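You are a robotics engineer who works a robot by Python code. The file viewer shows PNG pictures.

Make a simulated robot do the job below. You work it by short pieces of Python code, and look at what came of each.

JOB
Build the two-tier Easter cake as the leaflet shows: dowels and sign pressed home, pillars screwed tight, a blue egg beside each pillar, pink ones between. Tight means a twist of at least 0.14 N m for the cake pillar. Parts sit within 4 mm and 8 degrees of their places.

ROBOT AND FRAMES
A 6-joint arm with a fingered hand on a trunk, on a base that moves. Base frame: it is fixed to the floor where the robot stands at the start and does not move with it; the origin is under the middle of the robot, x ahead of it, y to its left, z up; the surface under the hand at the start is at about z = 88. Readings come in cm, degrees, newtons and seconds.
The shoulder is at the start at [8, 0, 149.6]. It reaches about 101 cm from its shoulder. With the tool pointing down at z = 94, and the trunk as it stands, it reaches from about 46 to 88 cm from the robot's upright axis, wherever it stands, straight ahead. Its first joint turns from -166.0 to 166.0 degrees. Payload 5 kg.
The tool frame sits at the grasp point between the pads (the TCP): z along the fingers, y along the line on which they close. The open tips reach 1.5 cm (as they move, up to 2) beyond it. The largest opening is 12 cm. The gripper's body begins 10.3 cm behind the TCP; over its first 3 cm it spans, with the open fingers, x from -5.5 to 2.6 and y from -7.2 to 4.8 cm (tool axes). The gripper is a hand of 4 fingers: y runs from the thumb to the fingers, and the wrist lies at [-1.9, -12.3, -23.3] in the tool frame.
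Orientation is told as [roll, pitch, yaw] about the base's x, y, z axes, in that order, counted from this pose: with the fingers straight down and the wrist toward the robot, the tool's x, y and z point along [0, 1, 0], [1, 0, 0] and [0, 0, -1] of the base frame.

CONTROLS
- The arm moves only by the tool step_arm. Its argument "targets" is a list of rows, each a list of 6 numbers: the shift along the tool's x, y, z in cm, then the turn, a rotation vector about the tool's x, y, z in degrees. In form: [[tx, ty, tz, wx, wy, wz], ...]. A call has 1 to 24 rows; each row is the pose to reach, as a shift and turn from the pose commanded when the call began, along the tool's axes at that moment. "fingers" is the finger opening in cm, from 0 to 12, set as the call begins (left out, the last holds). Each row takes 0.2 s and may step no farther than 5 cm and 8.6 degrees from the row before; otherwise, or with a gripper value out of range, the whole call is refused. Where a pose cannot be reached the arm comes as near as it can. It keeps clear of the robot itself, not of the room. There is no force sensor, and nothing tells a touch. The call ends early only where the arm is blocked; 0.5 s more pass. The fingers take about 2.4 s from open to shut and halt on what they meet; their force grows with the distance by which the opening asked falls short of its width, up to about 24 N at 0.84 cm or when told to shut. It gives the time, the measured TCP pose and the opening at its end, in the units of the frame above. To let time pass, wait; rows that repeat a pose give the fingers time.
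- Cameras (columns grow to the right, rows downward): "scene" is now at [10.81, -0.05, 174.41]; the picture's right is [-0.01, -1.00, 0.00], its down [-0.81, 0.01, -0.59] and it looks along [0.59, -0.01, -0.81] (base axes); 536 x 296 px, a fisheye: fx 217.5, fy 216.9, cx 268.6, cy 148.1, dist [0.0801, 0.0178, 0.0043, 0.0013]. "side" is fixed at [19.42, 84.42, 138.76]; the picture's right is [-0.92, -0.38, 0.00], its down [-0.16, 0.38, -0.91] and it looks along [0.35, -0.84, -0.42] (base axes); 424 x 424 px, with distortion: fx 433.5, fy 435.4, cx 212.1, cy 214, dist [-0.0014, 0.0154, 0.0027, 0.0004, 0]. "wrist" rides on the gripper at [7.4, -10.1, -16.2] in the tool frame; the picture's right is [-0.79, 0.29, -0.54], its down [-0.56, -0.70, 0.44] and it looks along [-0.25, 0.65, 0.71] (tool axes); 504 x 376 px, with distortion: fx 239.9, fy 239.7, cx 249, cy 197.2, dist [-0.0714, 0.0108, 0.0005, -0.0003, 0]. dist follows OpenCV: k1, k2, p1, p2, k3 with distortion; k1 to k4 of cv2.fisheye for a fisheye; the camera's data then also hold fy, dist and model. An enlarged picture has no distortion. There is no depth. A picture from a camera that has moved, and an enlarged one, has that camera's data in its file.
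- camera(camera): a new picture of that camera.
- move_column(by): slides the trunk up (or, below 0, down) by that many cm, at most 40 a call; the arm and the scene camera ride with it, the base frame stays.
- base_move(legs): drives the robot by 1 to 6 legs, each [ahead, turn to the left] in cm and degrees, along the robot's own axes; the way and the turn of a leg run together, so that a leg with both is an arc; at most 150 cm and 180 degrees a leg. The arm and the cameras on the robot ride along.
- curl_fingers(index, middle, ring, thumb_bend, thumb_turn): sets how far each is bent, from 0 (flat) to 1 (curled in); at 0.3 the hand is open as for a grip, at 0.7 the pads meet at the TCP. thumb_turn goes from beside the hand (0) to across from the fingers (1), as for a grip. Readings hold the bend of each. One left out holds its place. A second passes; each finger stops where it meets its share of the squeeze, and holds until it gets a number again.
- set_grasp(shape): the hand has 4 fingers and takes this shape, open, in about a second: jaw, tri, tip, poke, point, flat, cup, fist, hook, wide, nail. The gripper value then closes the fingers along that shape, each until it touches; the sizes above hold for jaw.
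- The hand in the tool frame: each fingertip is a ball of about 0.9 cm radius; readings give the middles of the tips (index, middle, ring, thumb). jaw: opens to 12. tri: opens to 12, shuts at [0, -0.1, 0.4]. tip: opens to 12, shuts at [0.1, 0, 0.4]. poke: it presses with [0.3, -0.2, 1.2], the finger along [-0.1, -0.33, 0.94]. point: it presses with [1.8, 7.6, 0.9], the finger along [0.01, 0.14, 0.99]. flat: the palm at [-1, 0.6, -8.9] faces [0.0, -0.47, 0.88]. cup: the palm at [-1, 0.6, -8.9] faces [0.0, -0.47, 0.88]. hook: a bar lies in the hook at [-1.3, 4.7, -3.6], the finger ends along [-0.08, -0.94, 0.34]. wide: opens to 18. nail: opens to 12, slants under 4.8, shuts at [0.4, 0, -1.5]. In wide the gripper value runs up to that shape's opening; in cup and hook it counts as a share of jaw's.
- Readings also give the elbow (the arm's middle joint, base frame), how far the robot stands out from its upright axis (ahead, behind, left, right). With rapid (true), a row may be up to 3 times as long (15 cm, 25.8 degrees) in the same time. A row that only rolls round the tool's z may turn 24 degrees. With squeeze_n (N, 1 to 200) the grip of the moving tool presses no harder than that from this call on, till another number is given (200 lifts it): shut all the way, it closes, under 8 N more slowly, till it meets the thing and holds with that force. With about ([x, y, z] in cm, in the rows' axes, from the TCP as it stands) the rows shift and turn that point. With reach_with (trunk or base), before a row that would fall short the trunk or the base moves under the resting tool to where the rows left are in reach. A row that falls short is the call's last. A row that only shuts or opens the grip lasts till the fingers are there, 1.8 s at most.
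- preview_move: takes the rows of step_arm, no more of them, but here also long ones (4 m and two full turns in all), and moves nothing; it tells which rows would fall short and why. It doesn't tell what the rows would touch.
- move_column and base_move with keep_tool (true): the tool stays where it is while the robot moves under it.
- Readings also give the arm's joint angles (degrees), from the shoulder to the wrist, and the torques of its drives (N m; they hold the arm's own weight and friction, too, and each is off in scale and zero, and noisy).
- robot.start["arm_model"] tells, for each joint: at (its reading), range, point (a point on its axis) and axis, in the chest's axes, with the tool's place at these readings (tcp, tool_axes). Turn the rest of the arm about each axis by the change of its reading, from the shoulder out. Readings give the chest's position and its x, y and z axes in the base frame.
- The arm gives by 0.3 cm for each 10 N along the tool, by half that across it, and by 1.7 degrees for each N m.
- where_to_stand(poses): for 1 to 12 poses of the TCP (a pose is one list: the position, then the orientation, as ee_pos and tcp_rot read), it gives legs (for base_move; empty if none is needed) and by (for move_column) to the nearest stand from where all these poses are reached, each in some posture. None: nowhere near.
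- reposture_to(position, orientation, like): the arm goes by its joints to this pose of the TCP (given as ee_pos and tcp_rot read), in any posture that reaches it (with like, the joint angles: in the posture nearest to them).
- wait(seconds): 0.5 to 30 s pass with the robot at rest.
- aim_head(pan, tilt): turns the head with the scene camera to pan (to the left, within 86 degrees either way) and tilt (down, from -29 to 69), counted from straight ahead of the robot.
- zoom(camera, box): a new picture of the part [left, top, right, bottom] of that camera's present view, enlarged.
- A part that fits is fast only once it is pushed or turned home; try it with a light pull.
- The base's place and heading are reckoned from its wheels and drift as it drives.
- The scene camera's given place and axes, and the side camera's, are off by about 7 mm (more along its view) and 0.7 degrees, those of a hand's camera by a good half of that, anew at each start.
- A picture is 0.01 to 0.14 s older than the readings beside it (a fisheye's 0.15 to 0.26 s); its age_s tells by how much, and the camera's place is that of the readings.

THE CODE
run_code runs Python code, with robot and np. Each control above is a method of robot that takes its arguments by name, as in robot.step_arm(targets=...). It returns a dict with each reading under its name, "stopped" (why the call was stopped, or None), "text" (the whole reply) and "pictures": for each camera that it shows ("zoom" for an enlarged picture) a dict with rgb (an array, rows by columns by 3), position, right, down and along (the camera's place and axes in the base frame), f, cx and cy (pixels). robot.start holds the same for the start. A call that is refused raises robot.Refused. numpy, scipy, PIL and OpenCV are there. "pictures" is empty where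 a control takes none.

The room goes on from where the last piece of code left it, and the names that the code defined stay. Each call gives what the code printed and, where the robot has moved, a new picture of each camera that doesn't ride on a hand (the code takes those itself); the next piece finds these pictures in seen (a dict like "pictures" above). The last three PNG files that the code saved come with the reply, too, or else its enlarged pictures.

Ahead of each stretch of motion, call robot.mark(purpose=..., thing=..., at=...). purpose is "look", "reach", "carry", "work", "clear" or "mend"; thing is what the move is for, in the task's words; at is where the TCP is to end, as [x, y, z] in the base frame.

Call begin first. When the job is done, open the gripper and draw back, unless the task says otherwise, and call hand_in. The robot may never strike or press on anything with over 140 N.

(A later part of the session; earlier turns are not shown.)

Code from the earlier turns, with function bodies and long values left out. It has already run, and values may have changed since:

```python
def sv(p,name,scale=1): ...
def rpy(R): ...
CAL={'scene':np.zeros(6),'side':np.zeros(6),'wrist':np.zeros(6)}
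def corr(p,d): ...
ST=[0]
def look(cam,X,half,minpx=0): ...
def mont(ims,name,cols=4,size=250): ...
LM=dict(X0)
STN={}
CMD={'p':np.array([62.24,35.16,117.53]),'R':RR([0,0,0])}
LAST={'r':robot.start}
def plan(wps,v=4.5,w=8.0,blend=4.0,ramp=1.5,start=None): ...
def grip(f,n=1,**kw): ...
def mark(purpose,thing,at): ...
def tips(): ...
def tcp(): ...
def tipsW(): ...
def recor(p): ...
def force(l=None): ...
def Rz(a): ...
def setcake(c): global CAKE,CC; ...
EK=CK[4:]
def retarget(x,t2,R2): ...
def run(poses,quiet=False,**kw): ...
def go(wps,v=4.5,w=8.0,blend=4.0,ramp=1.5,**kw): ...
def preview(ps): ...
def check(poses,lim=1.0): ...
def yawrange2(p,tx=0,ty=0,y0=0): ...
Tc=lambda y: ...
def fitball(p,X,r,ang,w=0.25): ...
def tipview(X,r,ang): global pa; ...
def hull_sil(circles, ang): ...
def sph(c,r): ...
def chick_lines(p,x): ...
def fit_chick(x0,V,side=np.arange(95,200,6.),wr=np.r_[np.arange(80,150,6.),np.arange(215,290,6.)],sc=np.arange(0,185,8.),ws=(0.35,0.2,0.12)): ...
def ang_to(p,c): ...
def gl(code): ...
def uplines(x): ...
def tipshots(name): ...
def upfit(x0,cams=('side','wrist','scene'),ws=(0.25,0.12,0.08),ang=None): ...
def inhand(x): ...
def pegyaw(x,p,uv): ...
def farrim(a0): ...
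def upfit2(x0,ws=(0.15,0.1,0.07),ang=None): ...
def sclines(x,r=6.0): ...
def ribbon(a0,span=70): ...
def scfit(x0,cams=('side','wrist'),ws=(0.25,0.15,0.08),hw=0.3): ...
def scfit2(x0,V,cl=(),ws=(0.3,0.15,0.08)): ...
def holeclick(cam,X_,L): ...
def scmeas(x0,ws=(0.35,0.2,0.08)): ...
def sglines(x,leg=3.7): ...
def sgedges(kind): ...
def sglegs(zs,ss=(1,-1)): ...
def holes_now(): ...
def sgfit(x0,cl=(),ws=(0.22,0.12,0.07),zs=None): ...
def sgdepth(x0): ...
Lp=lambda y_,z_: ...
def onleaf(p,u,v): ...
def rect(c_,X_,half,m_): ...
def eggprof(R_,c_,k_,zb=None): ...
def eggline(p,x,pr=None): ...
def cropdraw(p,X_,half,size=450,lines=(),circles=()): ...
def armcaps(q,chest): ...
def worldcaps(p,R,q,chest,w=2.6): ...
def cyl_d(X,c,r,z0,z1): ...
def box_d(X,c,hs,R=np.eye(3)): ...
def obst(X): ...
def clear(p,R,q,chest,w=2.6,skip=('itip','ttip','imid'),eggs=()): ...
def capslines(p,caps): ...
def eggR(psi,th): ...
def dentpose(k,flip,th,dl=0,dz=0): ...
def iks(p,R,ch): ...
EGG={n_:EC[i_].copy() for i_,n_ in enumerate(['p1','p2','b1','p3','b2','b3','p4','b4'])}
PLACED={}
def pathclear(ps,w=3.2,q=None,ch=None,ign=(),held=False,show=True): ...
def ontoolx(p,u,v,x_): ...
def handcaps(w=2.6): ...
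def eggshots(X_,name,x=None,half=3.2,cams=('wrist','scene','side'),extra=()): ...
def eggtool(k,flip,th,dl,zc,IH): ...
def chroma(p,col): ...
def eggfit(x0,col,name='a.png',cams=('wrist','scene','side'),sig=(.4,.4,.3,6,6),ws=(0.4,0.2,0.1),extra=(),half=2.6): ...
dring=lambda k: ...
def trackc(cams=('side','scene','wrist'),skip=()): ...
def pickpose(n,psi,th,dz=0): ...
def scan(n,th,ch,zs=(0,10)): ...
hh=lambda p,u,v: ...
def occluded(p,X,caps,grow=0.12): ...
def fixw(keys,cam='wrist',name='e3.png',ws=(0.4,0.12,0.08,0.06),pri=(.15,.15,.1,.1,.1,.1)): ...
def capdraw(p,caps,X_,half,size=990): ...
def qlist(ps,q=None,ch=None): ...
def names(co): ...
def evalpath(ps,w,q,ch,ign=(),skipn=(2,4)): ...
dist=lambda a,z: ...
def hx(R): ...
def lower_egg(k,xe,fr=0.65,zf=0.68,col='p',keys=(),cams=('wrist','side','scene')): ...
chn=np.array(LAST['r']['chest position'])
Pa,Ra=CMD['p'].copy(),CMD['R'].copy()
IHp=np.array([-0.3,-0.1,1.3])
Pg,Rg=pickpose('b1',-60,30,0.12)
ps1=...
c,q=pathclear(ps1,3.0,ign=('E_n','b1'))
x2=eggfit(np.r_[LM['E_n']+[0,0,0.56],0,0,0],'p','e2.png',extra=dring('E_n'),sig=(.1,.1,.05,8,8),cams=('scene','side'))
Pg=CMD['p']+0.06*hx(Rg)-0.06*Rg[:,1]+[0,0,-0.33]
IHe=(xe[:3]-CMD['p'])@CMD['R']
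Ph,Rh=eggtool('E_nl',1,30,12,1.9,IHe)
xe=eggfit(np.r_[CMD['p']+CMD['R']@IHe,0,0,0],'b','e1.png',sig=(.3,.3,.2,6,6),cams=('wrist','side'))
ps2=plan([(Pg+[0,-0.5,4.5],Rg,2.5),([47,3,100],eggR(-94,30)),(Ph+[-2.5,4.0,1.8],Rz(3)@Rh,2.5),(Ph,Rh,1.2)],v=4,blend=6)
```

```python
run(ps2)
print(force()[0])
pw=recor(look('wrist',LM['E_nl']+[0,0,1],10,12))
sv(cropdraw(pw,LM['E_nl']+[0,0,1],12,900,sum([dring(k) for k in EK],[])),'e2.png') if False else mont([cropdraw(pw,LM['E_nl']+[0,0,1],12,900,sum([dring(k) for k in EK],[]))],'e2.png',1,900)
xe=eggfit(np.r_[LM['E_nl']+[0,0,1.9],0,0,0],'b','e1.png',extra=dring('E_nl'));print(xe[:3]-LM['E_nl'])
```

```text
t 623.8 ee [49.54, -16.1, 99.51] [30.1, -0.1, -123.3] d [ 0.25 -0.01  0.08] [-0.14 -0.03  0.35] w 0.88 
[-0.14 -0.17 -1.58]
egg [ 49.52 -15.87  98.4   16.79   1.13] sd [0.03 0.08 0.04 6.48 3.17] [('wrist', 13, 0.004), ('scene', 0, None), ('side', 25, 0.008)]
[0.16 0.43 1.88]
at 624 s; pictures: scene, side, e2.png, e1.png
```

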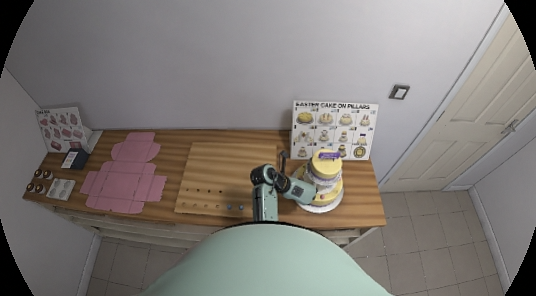

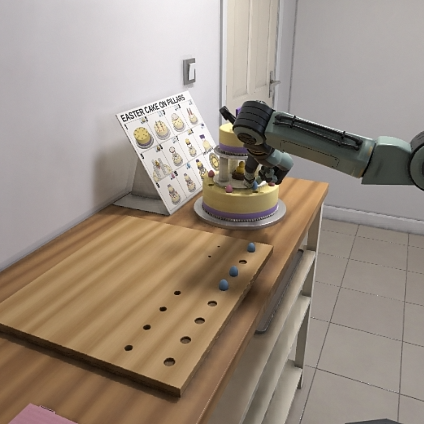

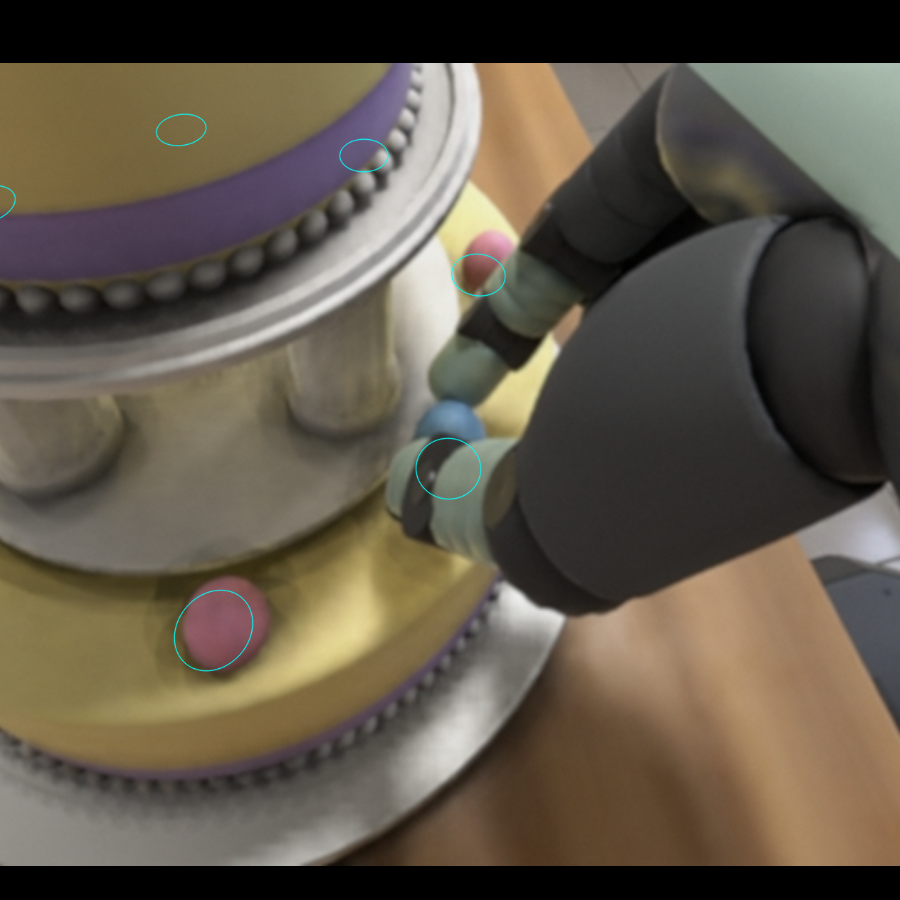

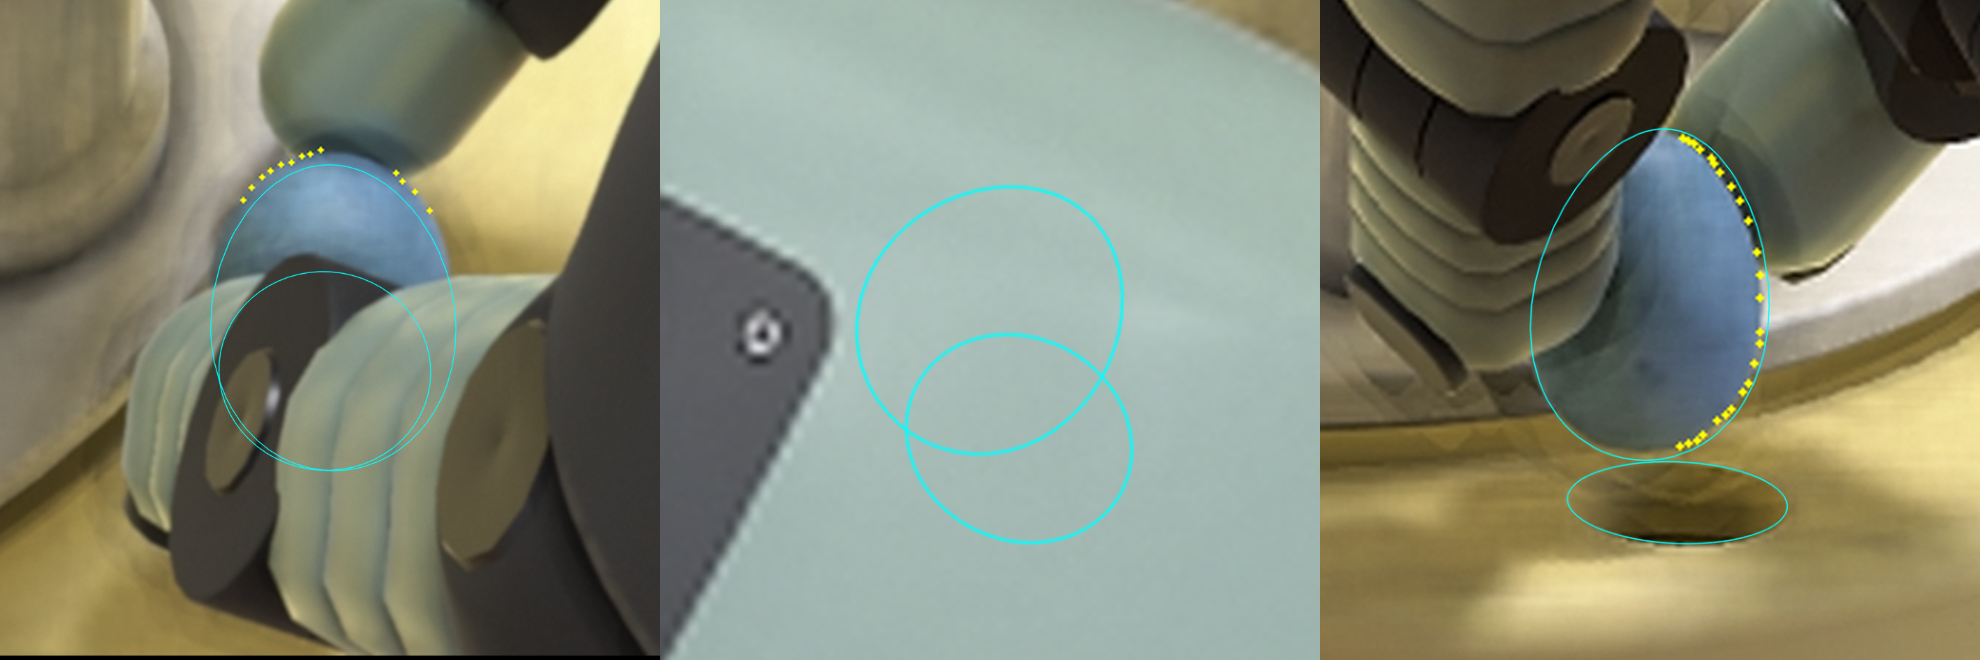

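```python
def fixe(k,col='p',name='e3.png'):
    STN[('wrist',ST[0])]=np.zeros(6)
    x_=eggfit(np.r_[PLACED[k],0,0,0],col,name,sig=(.4,.4,.01,.3,.3),cams=('wrist',))
    p=look('wrist',PLACED[k],3,30);Rc=np.stack([p['right0'],p['down0'],p['along0']],1)
    d=PLACED[k]-x_[:3];v=PLACED[k]-p['position'];v/=np.linalg.norm(v);d=d-v*(d@v)
    STN[('wrist',ST[0])]=np.r_[Rc.T@d,0,0,0];print('true hand minus reading',d)
setcake(np.array([55.515,-22.583,0.70]))
for k in PLACED: PLACED[k]=LM[k]+[0,0,0.57]
fixe('E_l')
def blue_ok(X): return np.zeros(len(X),bool)
c0=LM['E_nl']+[0.3,0.2,1.9]
FREE={'side':lambda X:(X[:,0]>c0[0]-0.1)&(X[:,2]>c0[2]-0.45)}
xe=eggfit(np.r_[c0,0,0,0],'b','e1.png',extra=dring('E_nl'),cams=('wrist','side'));print(xe[:3]-LM['E_nl']);FREE={}
pw=look('wrist',LM['E_nl'],2,30); off=recor(pw)['position']-corr(pw,CAL['wrist'])['position']
T_=tipsW()+off;print((T_[0]+T_[3])/2-LM['E_nl'])
```

```text
egg [ 55.24 -13.69  97.09   0.04  -0.03] sd [0.   0.01 0.01 0.3  0.3 ] [('wrist', 60, 0.004)]
true hand minus reading [ 0.35 -0.08  0.08]
egg [ 49.76 -16.34  98.25  -0.19   0.01] sd [0.01 0.04 0.04 2.87 3.08] [('wrist', 23, 0.006), ('side', 22, 0.008)]
[ 0.4  -0.05  1.73]
[0.87 0.02 2.78]
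at 624 s; pictures: e3.png, e1.png
```

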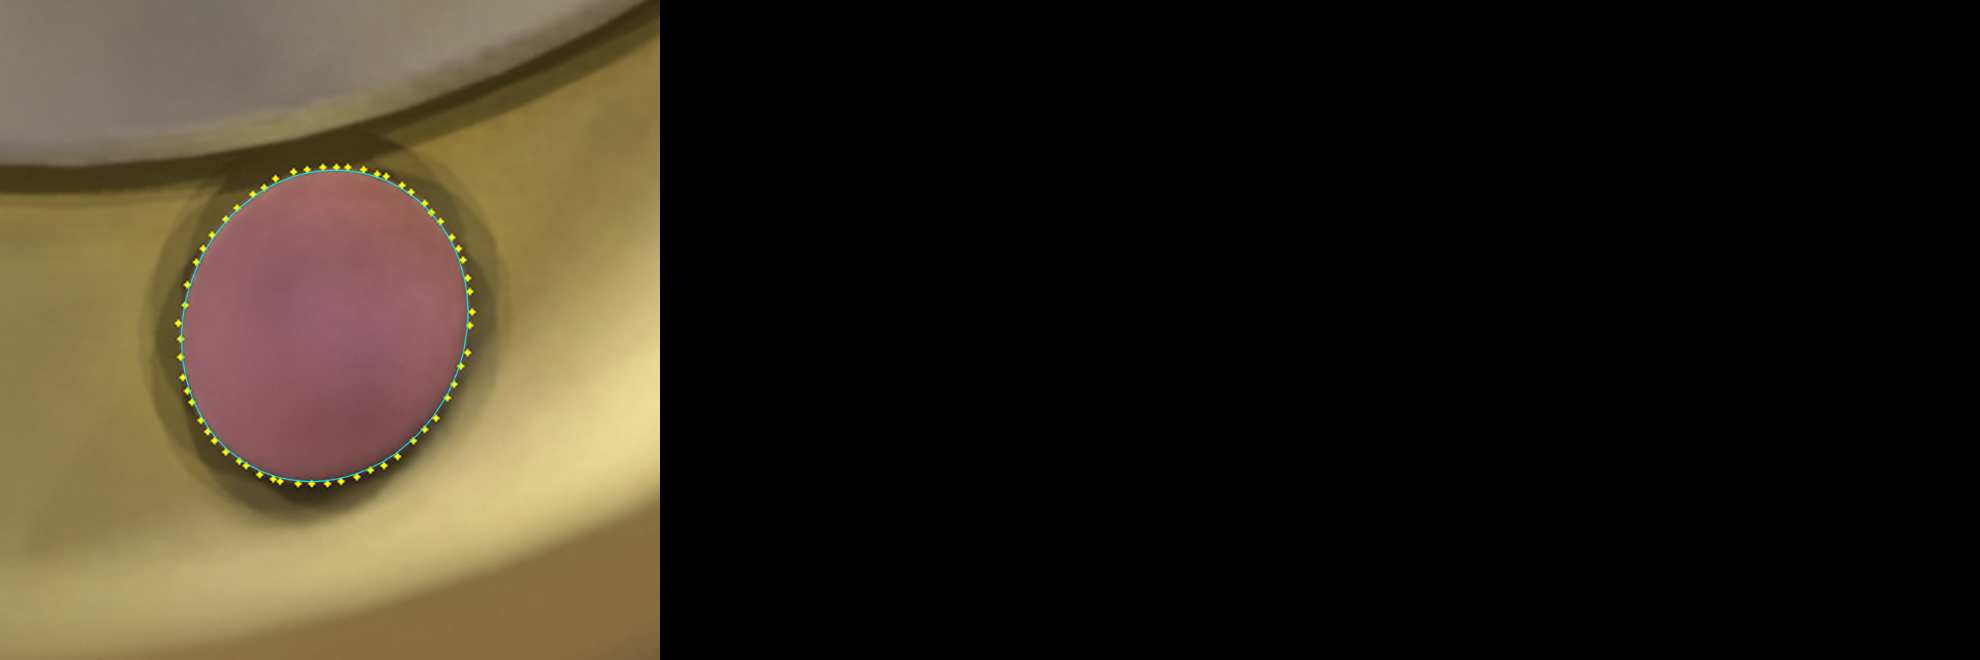

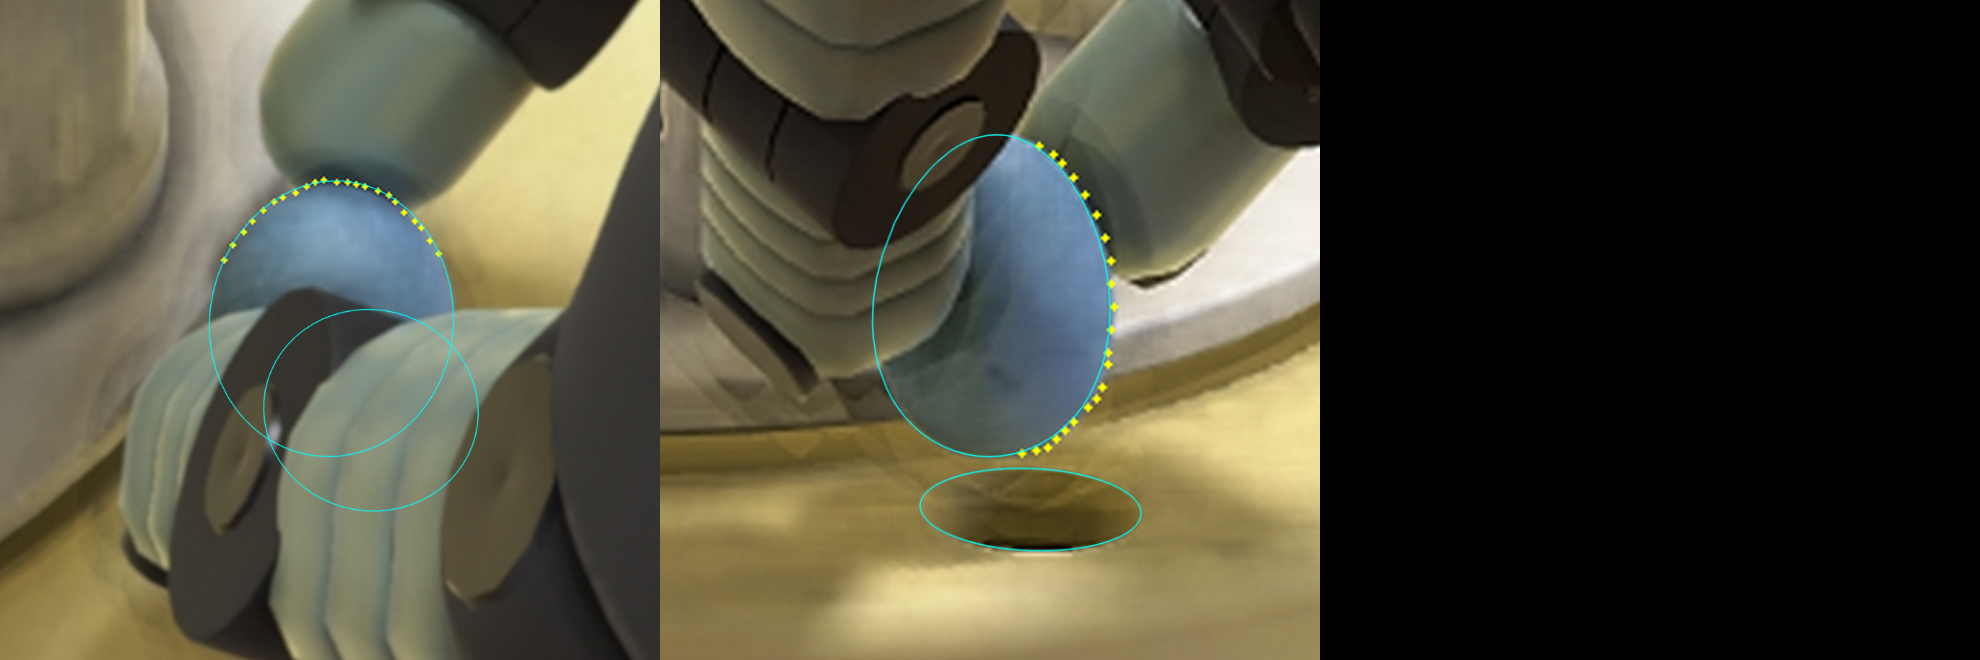

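```python
def lower_egg(k,xe,fr=0.65,zf=0.7,bias=(0,0,0)):
    xa=xe.copy();xa[3:]*=fr;b=np.array(bias)
    P1,R1=retarget(xa,LM[k]+[0,0,1.45]+b,np.eye(3));P2,R2=retarget(xa,LM[k]+[0,0,zf]+b,np.eye(3))
    c=pathclear([(P1,R1),(P2,R2)],1.2)
    assert c and c[0]>0.3
    go([(P1,R1,0.5),(P2,R2,0.3)],blend=0.3)
    print(force()[0])
lower_egg('E_nl',xe)
fixe('E_l')
c0=LM['E_nl']+[0,0,0.7]
FREE={'side':lambda X:(X[:,0]>c0[0]-0.1)|(X[:,2]<c0[2]-0.45)}
x2=eggfit(np.r_[c0,0,0,0],'b','e1.png',extra=dring('E_nl'),sig=(.2,.2,.1,4,4),cams=('wrist','side'));print(x2[:3]-LM['E_nl']);FREE={}
```

```text
rows 2 joint margin 14.5 wrist dist 36.7 clear [((2.04, 'tprox', 'cake'), 1), ((2.49, 'iprox', 'uplate'), 0)]
t 625.3 ee [49.01, -16.06, 98.43] [30.2, -0.1, -123.3] d [ 0.12 -0.01  0.03] [-0.31 -0.11  0.35] w 0.77 
[-0.79  0.8  -0.12]
egg [ 55.48 -13.81  97.09   0.03  -0.07] sd [0.   0.01 0.01 0.3  0.32] [('wrist', 60, 0.007)]
true hand minus reading [0.13 0.02 0.01]
egg [ 49.34 -16.25  97.23  -0.5    0.47] sd [0.01 0.03 0.03 3.04 2.27] [('wrist', 22, 0.004), ('side', 15, 0.001)]
[-0.02  0.05  0.71]
at 625 s; pictures: scene, side, e3.png, e1.png
```

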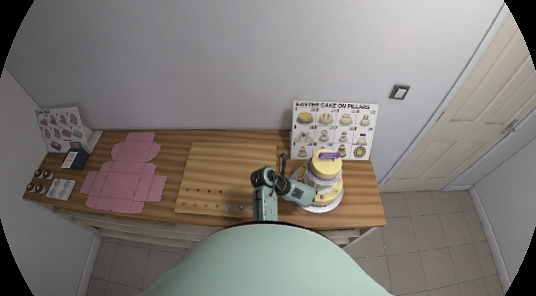

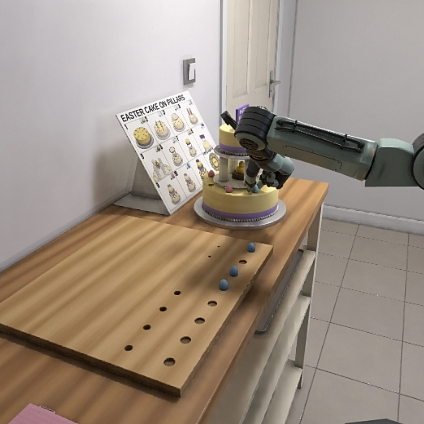

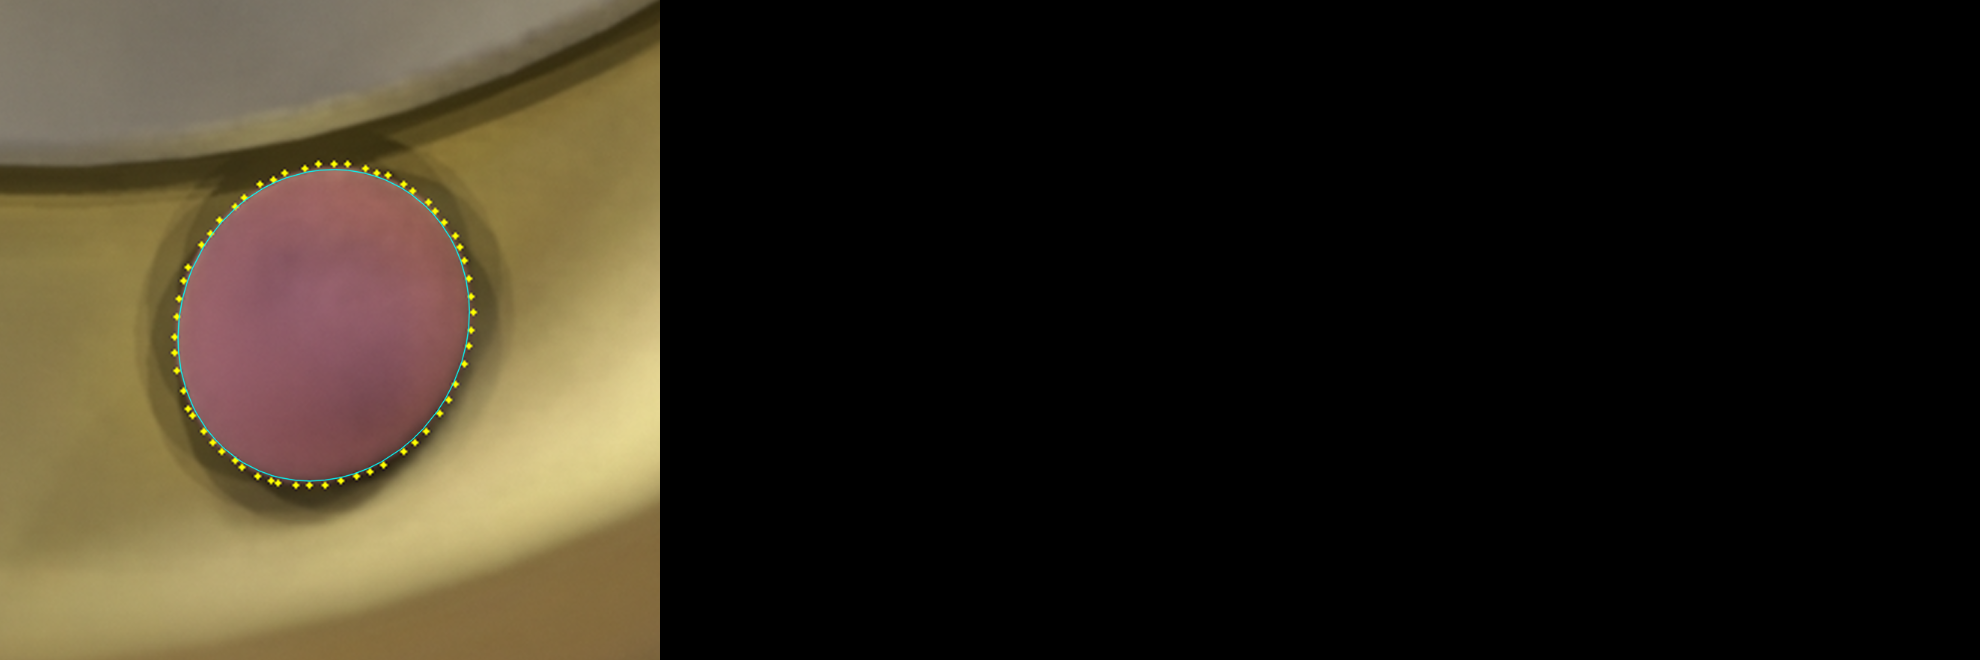

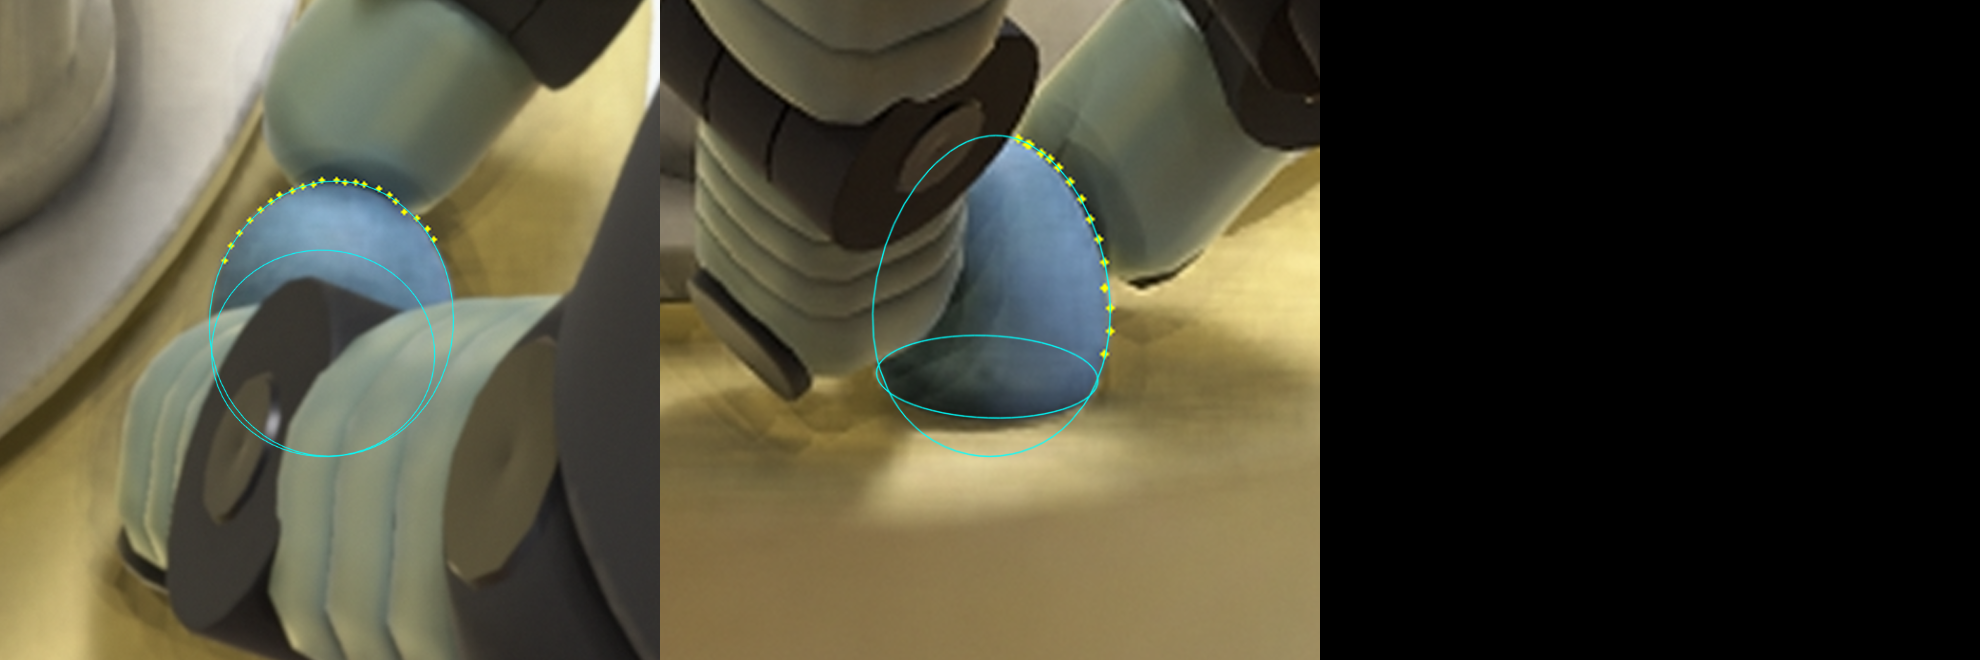

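```python
mark('clear','blue egg',CMD['p'])
grip(2.8)
fixe('E_l')
c0=LM['E_nl']+[0,0,0.57]
x2=eggfit(np.r_[c0,0,0,0],'b','e1.png',extra=dring('E_nl'),sig=(.2,.2,.1,6,6),cams=('wrist','side'));print(x2[:3]-LM['E_nl'])
PLACED['E_nl']=c0
Pa,Ra=CMD['p'].copy(),CMD['R'].copy();IHp=np.array([-0.15,-0.1,1.25]);qn=np.array(LAST['r']['joint angles']);chn=np.array(LAST['r']['chest position'])
for pp,mid in [(-60,[([47,-2,100],eggR(-92,22)),([43.5,-17,102.5],eggR(-97,22)),([43.5,-26,102.5],eggR(-78,22))]),
               (-60,[([47,-2,100],eggR(-92,22)),([43.5,-17,102.5],eggR(-100,22)),([43.5,-28,102.5],eggR(-80,22))]),
               (25,[([47,4,100],eggR(20,22)),([40,-11,101.5],eggR(8,22)),([39.5,-25,102],eggR(-15,22))])]:
    Pg,Rg=pickpose('b2',pp,22,0.05)
    Ph,Rh=eggtool('E_nr',1,22,-6 if pp<0 else 5,1.9,IHp)
    ps2=plan([(Pg+[0,0,4.0],Rg,1.0)]+mid+[(Ph+[-2.2,-1.2,1.5],Rh,2.0),(Ph,Rh,1.2)],v=4,blend=5,start=(Pg,Rg))
    m1=[([48,0,101],eggR(-97,26))] if pp<0 else [([50,-3,102],eggR(-95,26)),([53,12,100],eggR(-30,22))]
    ps1=plan([(Pa-Ra[:,2]*2.8,Ra,1.2)]+m1+[(Pg+[0,0,5],Rg),(Pg,Rg,1.2)],v=4.5,blend=5)
    print(pp,evalpath(ps1,3.2,qn,chn,('b2',),(3,5)),evalpath(ps2,1.2,iks(Pg,Rg,chn),chn,('b2',),(5,3)),clear(Pg,Rg,iks(Pg,Rg,chn),chn,3.2,eggs=[EGG['b3']]))
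    try: preview(ps1+ps2);print('preview ok')
    except Exception as e: print(str(e)[:300])
```

```text
t 626.8 ee [49.01, -16.1, 98.44] [30.2, -0.1, -123.3] d [ 0.12 -0.05  0.04] [-0.31 -0.11  0.35] w 2.72 
egg [ 55.48 -13.81  97.09   0.04  -0.07] sd [0.   0.01 0.01 0.3  0.32] [('wrist', 60, 0.006)]
true hand minus reading [0.12 0.02 0.01]
egg [ 49.3  -16.29  97.13  -0.16   1.07] sd [0.01 0.01 0.02 2.86 1.44] [('wrist', 36, 0.008), ('side', 25, 0.008)]
[-0.06  0.    0.61]
-60 (15, np.float64(11.5), np.float64(31.1), (3.9, 'itip', 'cake')) (22, np.float64(16.5), np.float64(26.3), (2.96, 'ttip', 'cake')) (1.17, 'imid', 'egg')
preview ok
-60 (15, np.float64(11.5), np.float64(31.1), (3.9, 'itip', 'cake')) (22, np.float64(16.4), np.float64(26.9), (2.99, 'ttip', 'cake')) (1.17, 'imid', 'egg')
preview ok
25 (25, np.float64(12.1), np.float64(28.7), (3.21, 'itip', 'egg')) (22, np.float64(16.9), np.float64(30.4), (2.77, 'iprox', 'uplate')) (1.87, 'ttip', 'table')
preview ok
at 627 s; pictures: scene, side, e3.png, e1.png
```

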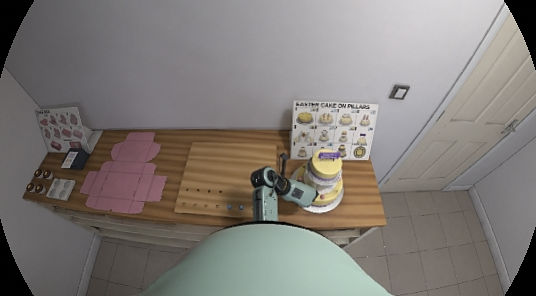

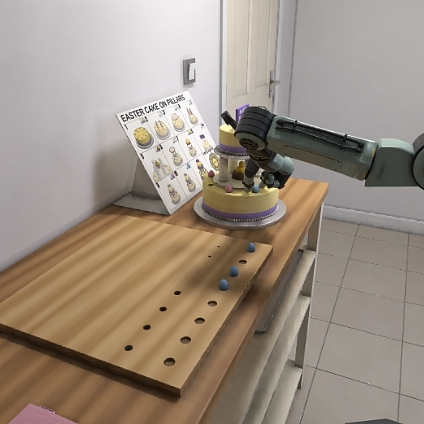

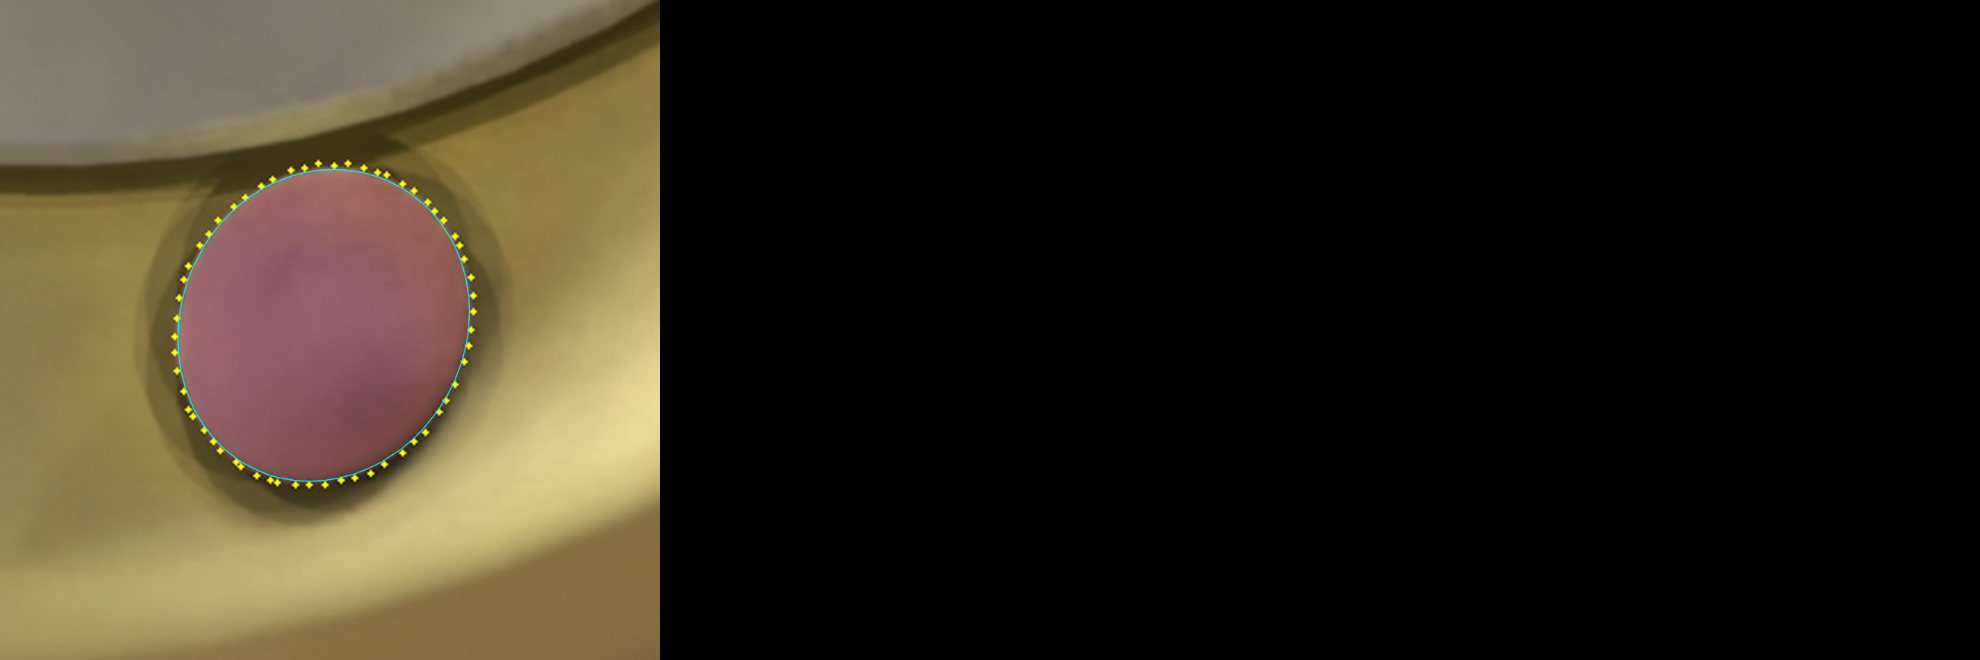

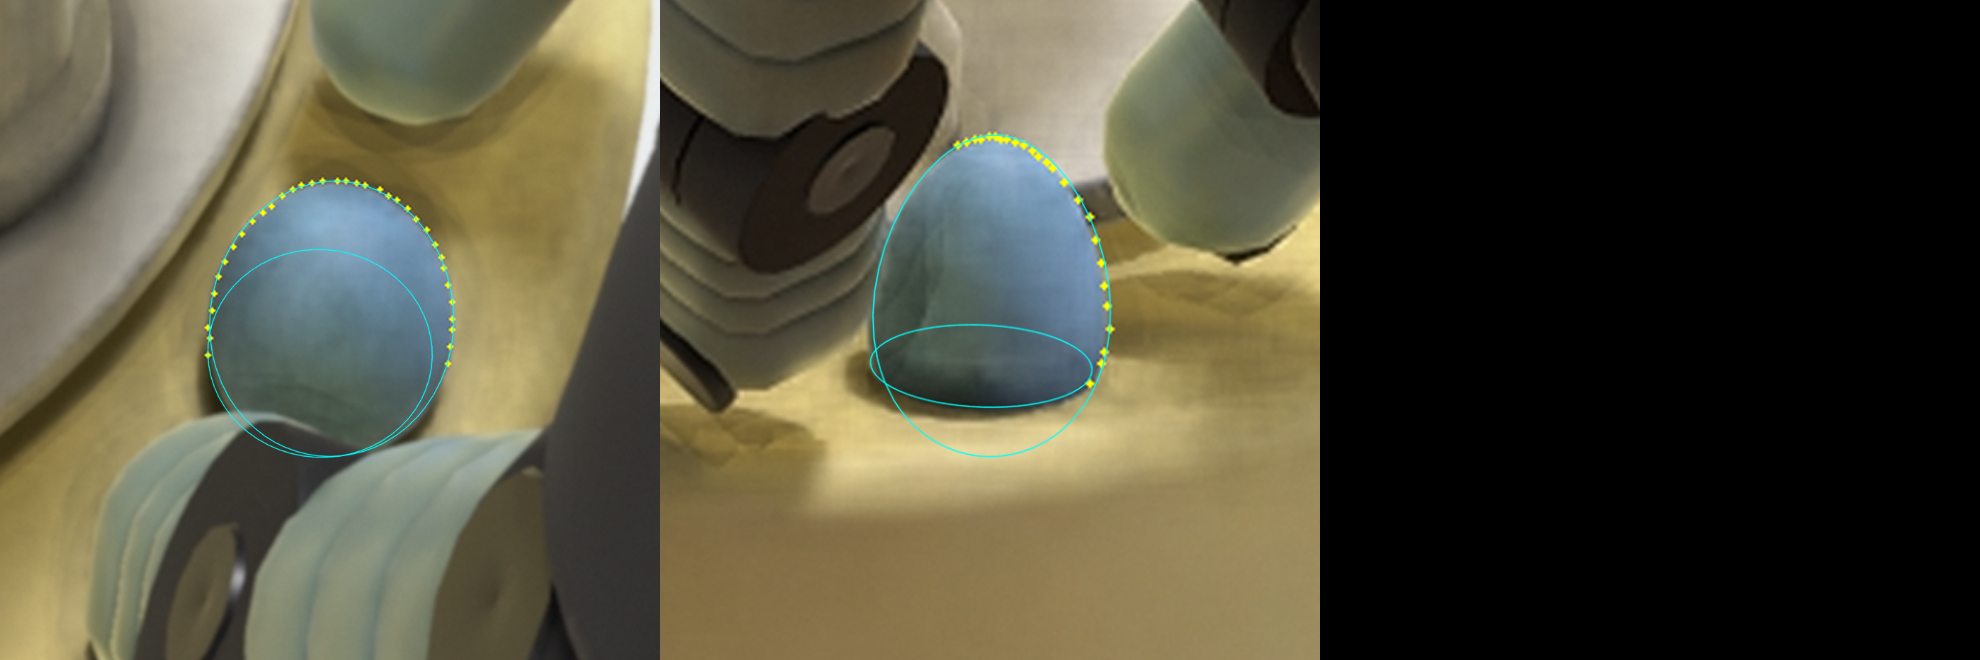

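```python
Pg,Rg=pickpose('b2',-57,22,0.2);Pg=Pg-0.08*hx(Rg)
ps1=plan([(Pa-Ra[:,2]*2.8,Ra,1.2),([48,0,101],eggR(-97,26)),(Pg+[0,0,5],Rg),(Pg,Rg,1.2)],v=4.5,blend=5)
c,q=pathclear(ps1,3.2,ign=('E_nl','b2'));check(ps1);assert c>1
mark('reach','blue egg',Pg)
run(ps1,fingers=3.2)
print(force()[0],tipsW())
def pickcheck(n,col='b',cams=('wrist',)):
    xe=eggfit(np.r_[EGG[n],0,0,0],col,'e1.png',sig=(.4,.4,.02,.5,.5),cams=cams)
    p,R=tcp();pin=p+R@[0.13,-0.05,0.45];d=xe[:3]-pin
    yv=R[:,1].copy();yv[2]=0;yv/=np.linalg.norm(yv)
    print('egg minus pinch: along x',round(d@hx(R),2),'along y',round(d@yv,2),'pinch height',round(pin[2],2));return d@hx(R),d@yv,pin[2],yv
pk_=pickcheck('b2')
eggshots(EGG['b2'],'e0.png')
```

```text
rows 15 joint margin 11.5 wrist dist 30.5 clear [((1.33, 'imid', 'egg'), 14), ((1.6, 'imid', 'egg'), 13), ((1.89, 'ttip', 'tray'), 12)]
t 630.1 ee [44.77, 17.45, 91.45] [22.2, -0.3, -57.1] d [ 0.18 -0.09 -0.13] [-0.14 -0.33 -0.1 ] w 3.42 
[ 0.71 -0.7  -1.22] [[46.32 15.51 91.14]
 [41.9  16.16 96.22]
 [39.6  15.1  96.28]
 [43.47 19.66 91.23]]
egg [44.75 17.75 90.22  0.03 -0.01] sd [0.01 0.01 0.02 0.49 0.49] [('wrist', 36, 0.001)]
egg minus pinch: along x -0.15 along y -0.21 pinch height 91.08
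at 630 s; pictures: scene, side, e1.png, e0.png
```

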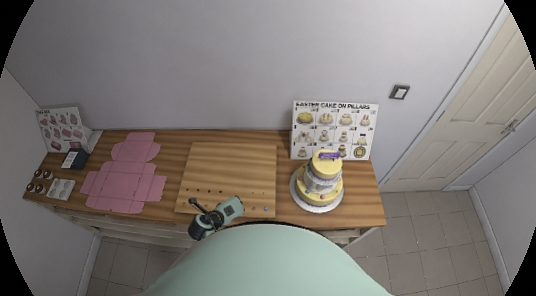

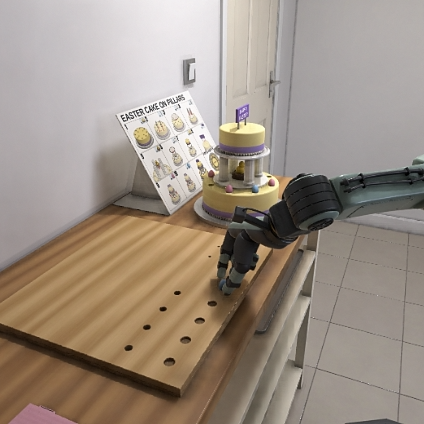

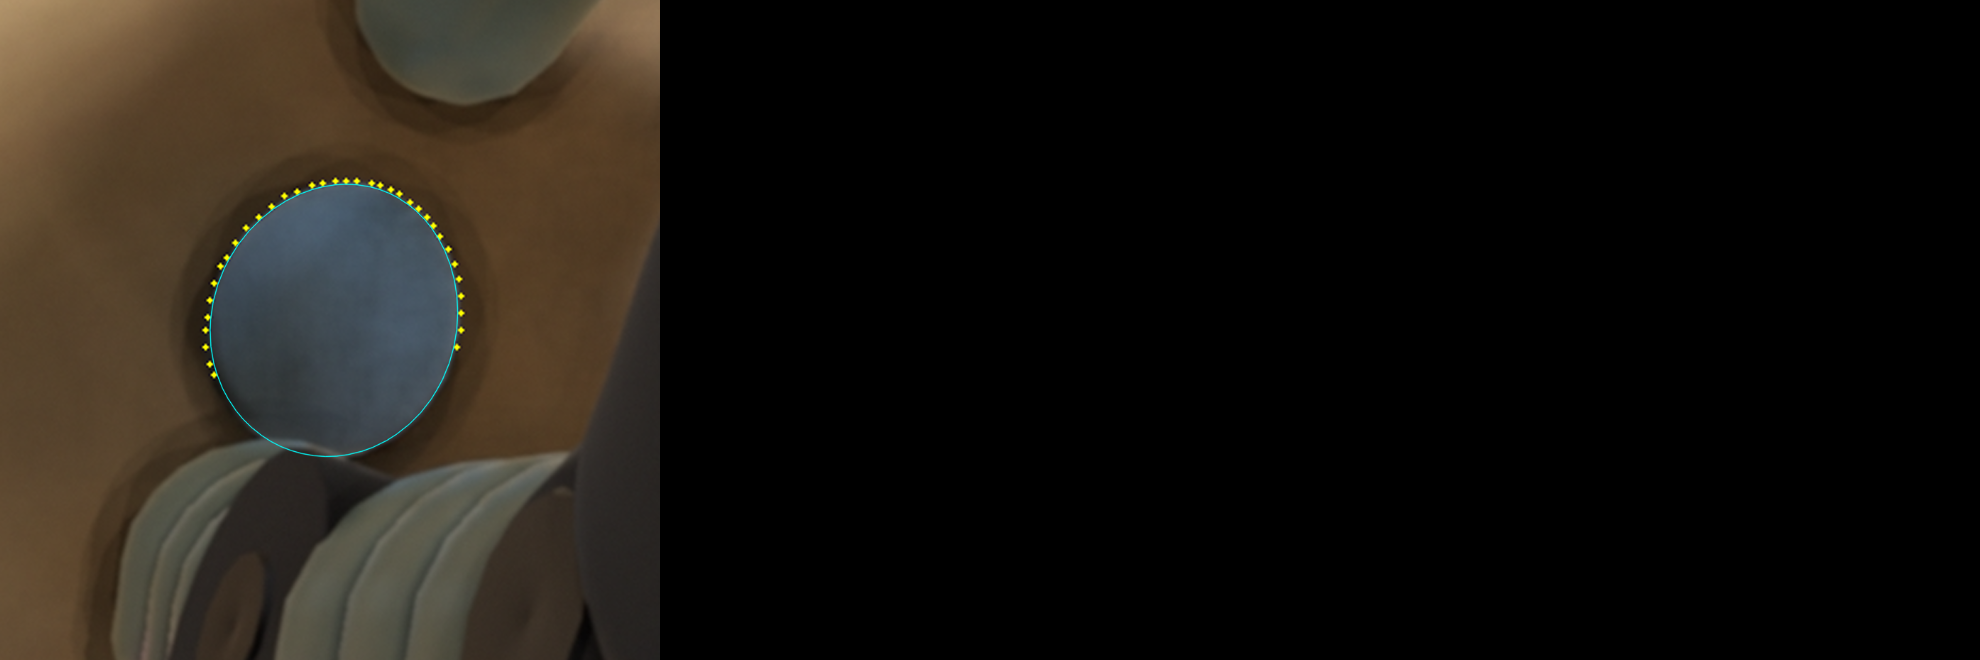

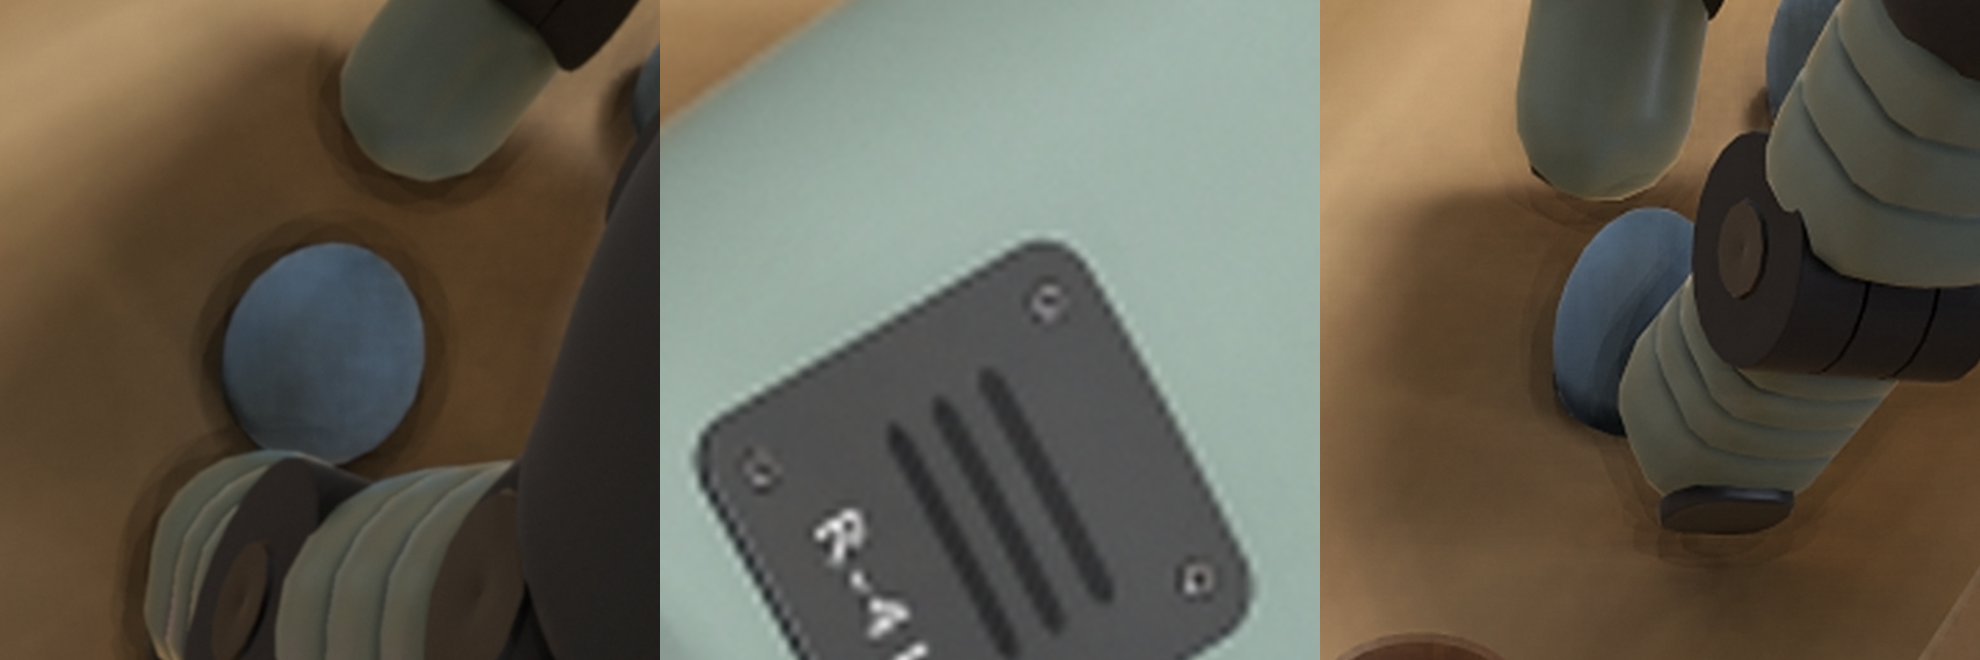

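```python
Pg=CMD['p']+[0,0,-0.15]-0.05*pk_[3]
run([(Pg,Rg)]*5,fingers=0.65,squeeze_n=3)
print(force()[0],tipsW(),tips())
xe=eggfit(np.r_[EGG['b2'],0,0,0],'b','e1.png',sig=(.4,.4,.02,3,3),cams=('wrist','side'));print((xe[:3]-tcp()[0])@tcp()[1])
if LAST['r']['gripper_width']>1.05 and LAST['r']['gripper_width']<1.32:
    IHe=(xe[:3]-CMD['p'])@CMD['R']; e0=EGG.pop('b2')
    Ph,Rh=eggtool('E_nr',1,22,-6,1.9,IHe)
    mark('carry','blue egg',Ph)
    go([(Pg+[0,0,2.0],Rg,0.8)])
    xe=eggfit(np.r_[CMD['p']+CMD['R']@IHe,0,0,0],'b','e2.png',sig=(.3,.3,.2,6,6),cams=('wrist','side'));print(IHe,(xe[:3]-CMD['p'])@CMD['R'],tips())
```

```text
t 631.5 ee [44.8, 17.57, 91.48] [22.2, -0.3, -57.1] d [ 0.23 -0.01  0.05] [-0.14 -0.33 -0.1 ] w 1.61 
[-0.13 -0.31 -0.19] [[45.94 16.47 91.22]
 [41.74 16.04 96.77]
 [39.62 15.11 96.79]
 [44.04 18.98 91.22]] [[ 0.23  1.54  0.38]
 [-1.15 -0.35 -6.19]
 [-3.26 -0.72 -7.07]
 [ 0.03 -1.6   0.28]]
egg [44.75 17.53 90.22 -0.72 -0.44] sd [0.03 0.03 0.02 2.85 2.82] [('wrist', 27, 0.012), ('side', 5, 0.002)]
[-0.53  0.    1.15]
at 632 s; pictures: scene, side, e1.png
```

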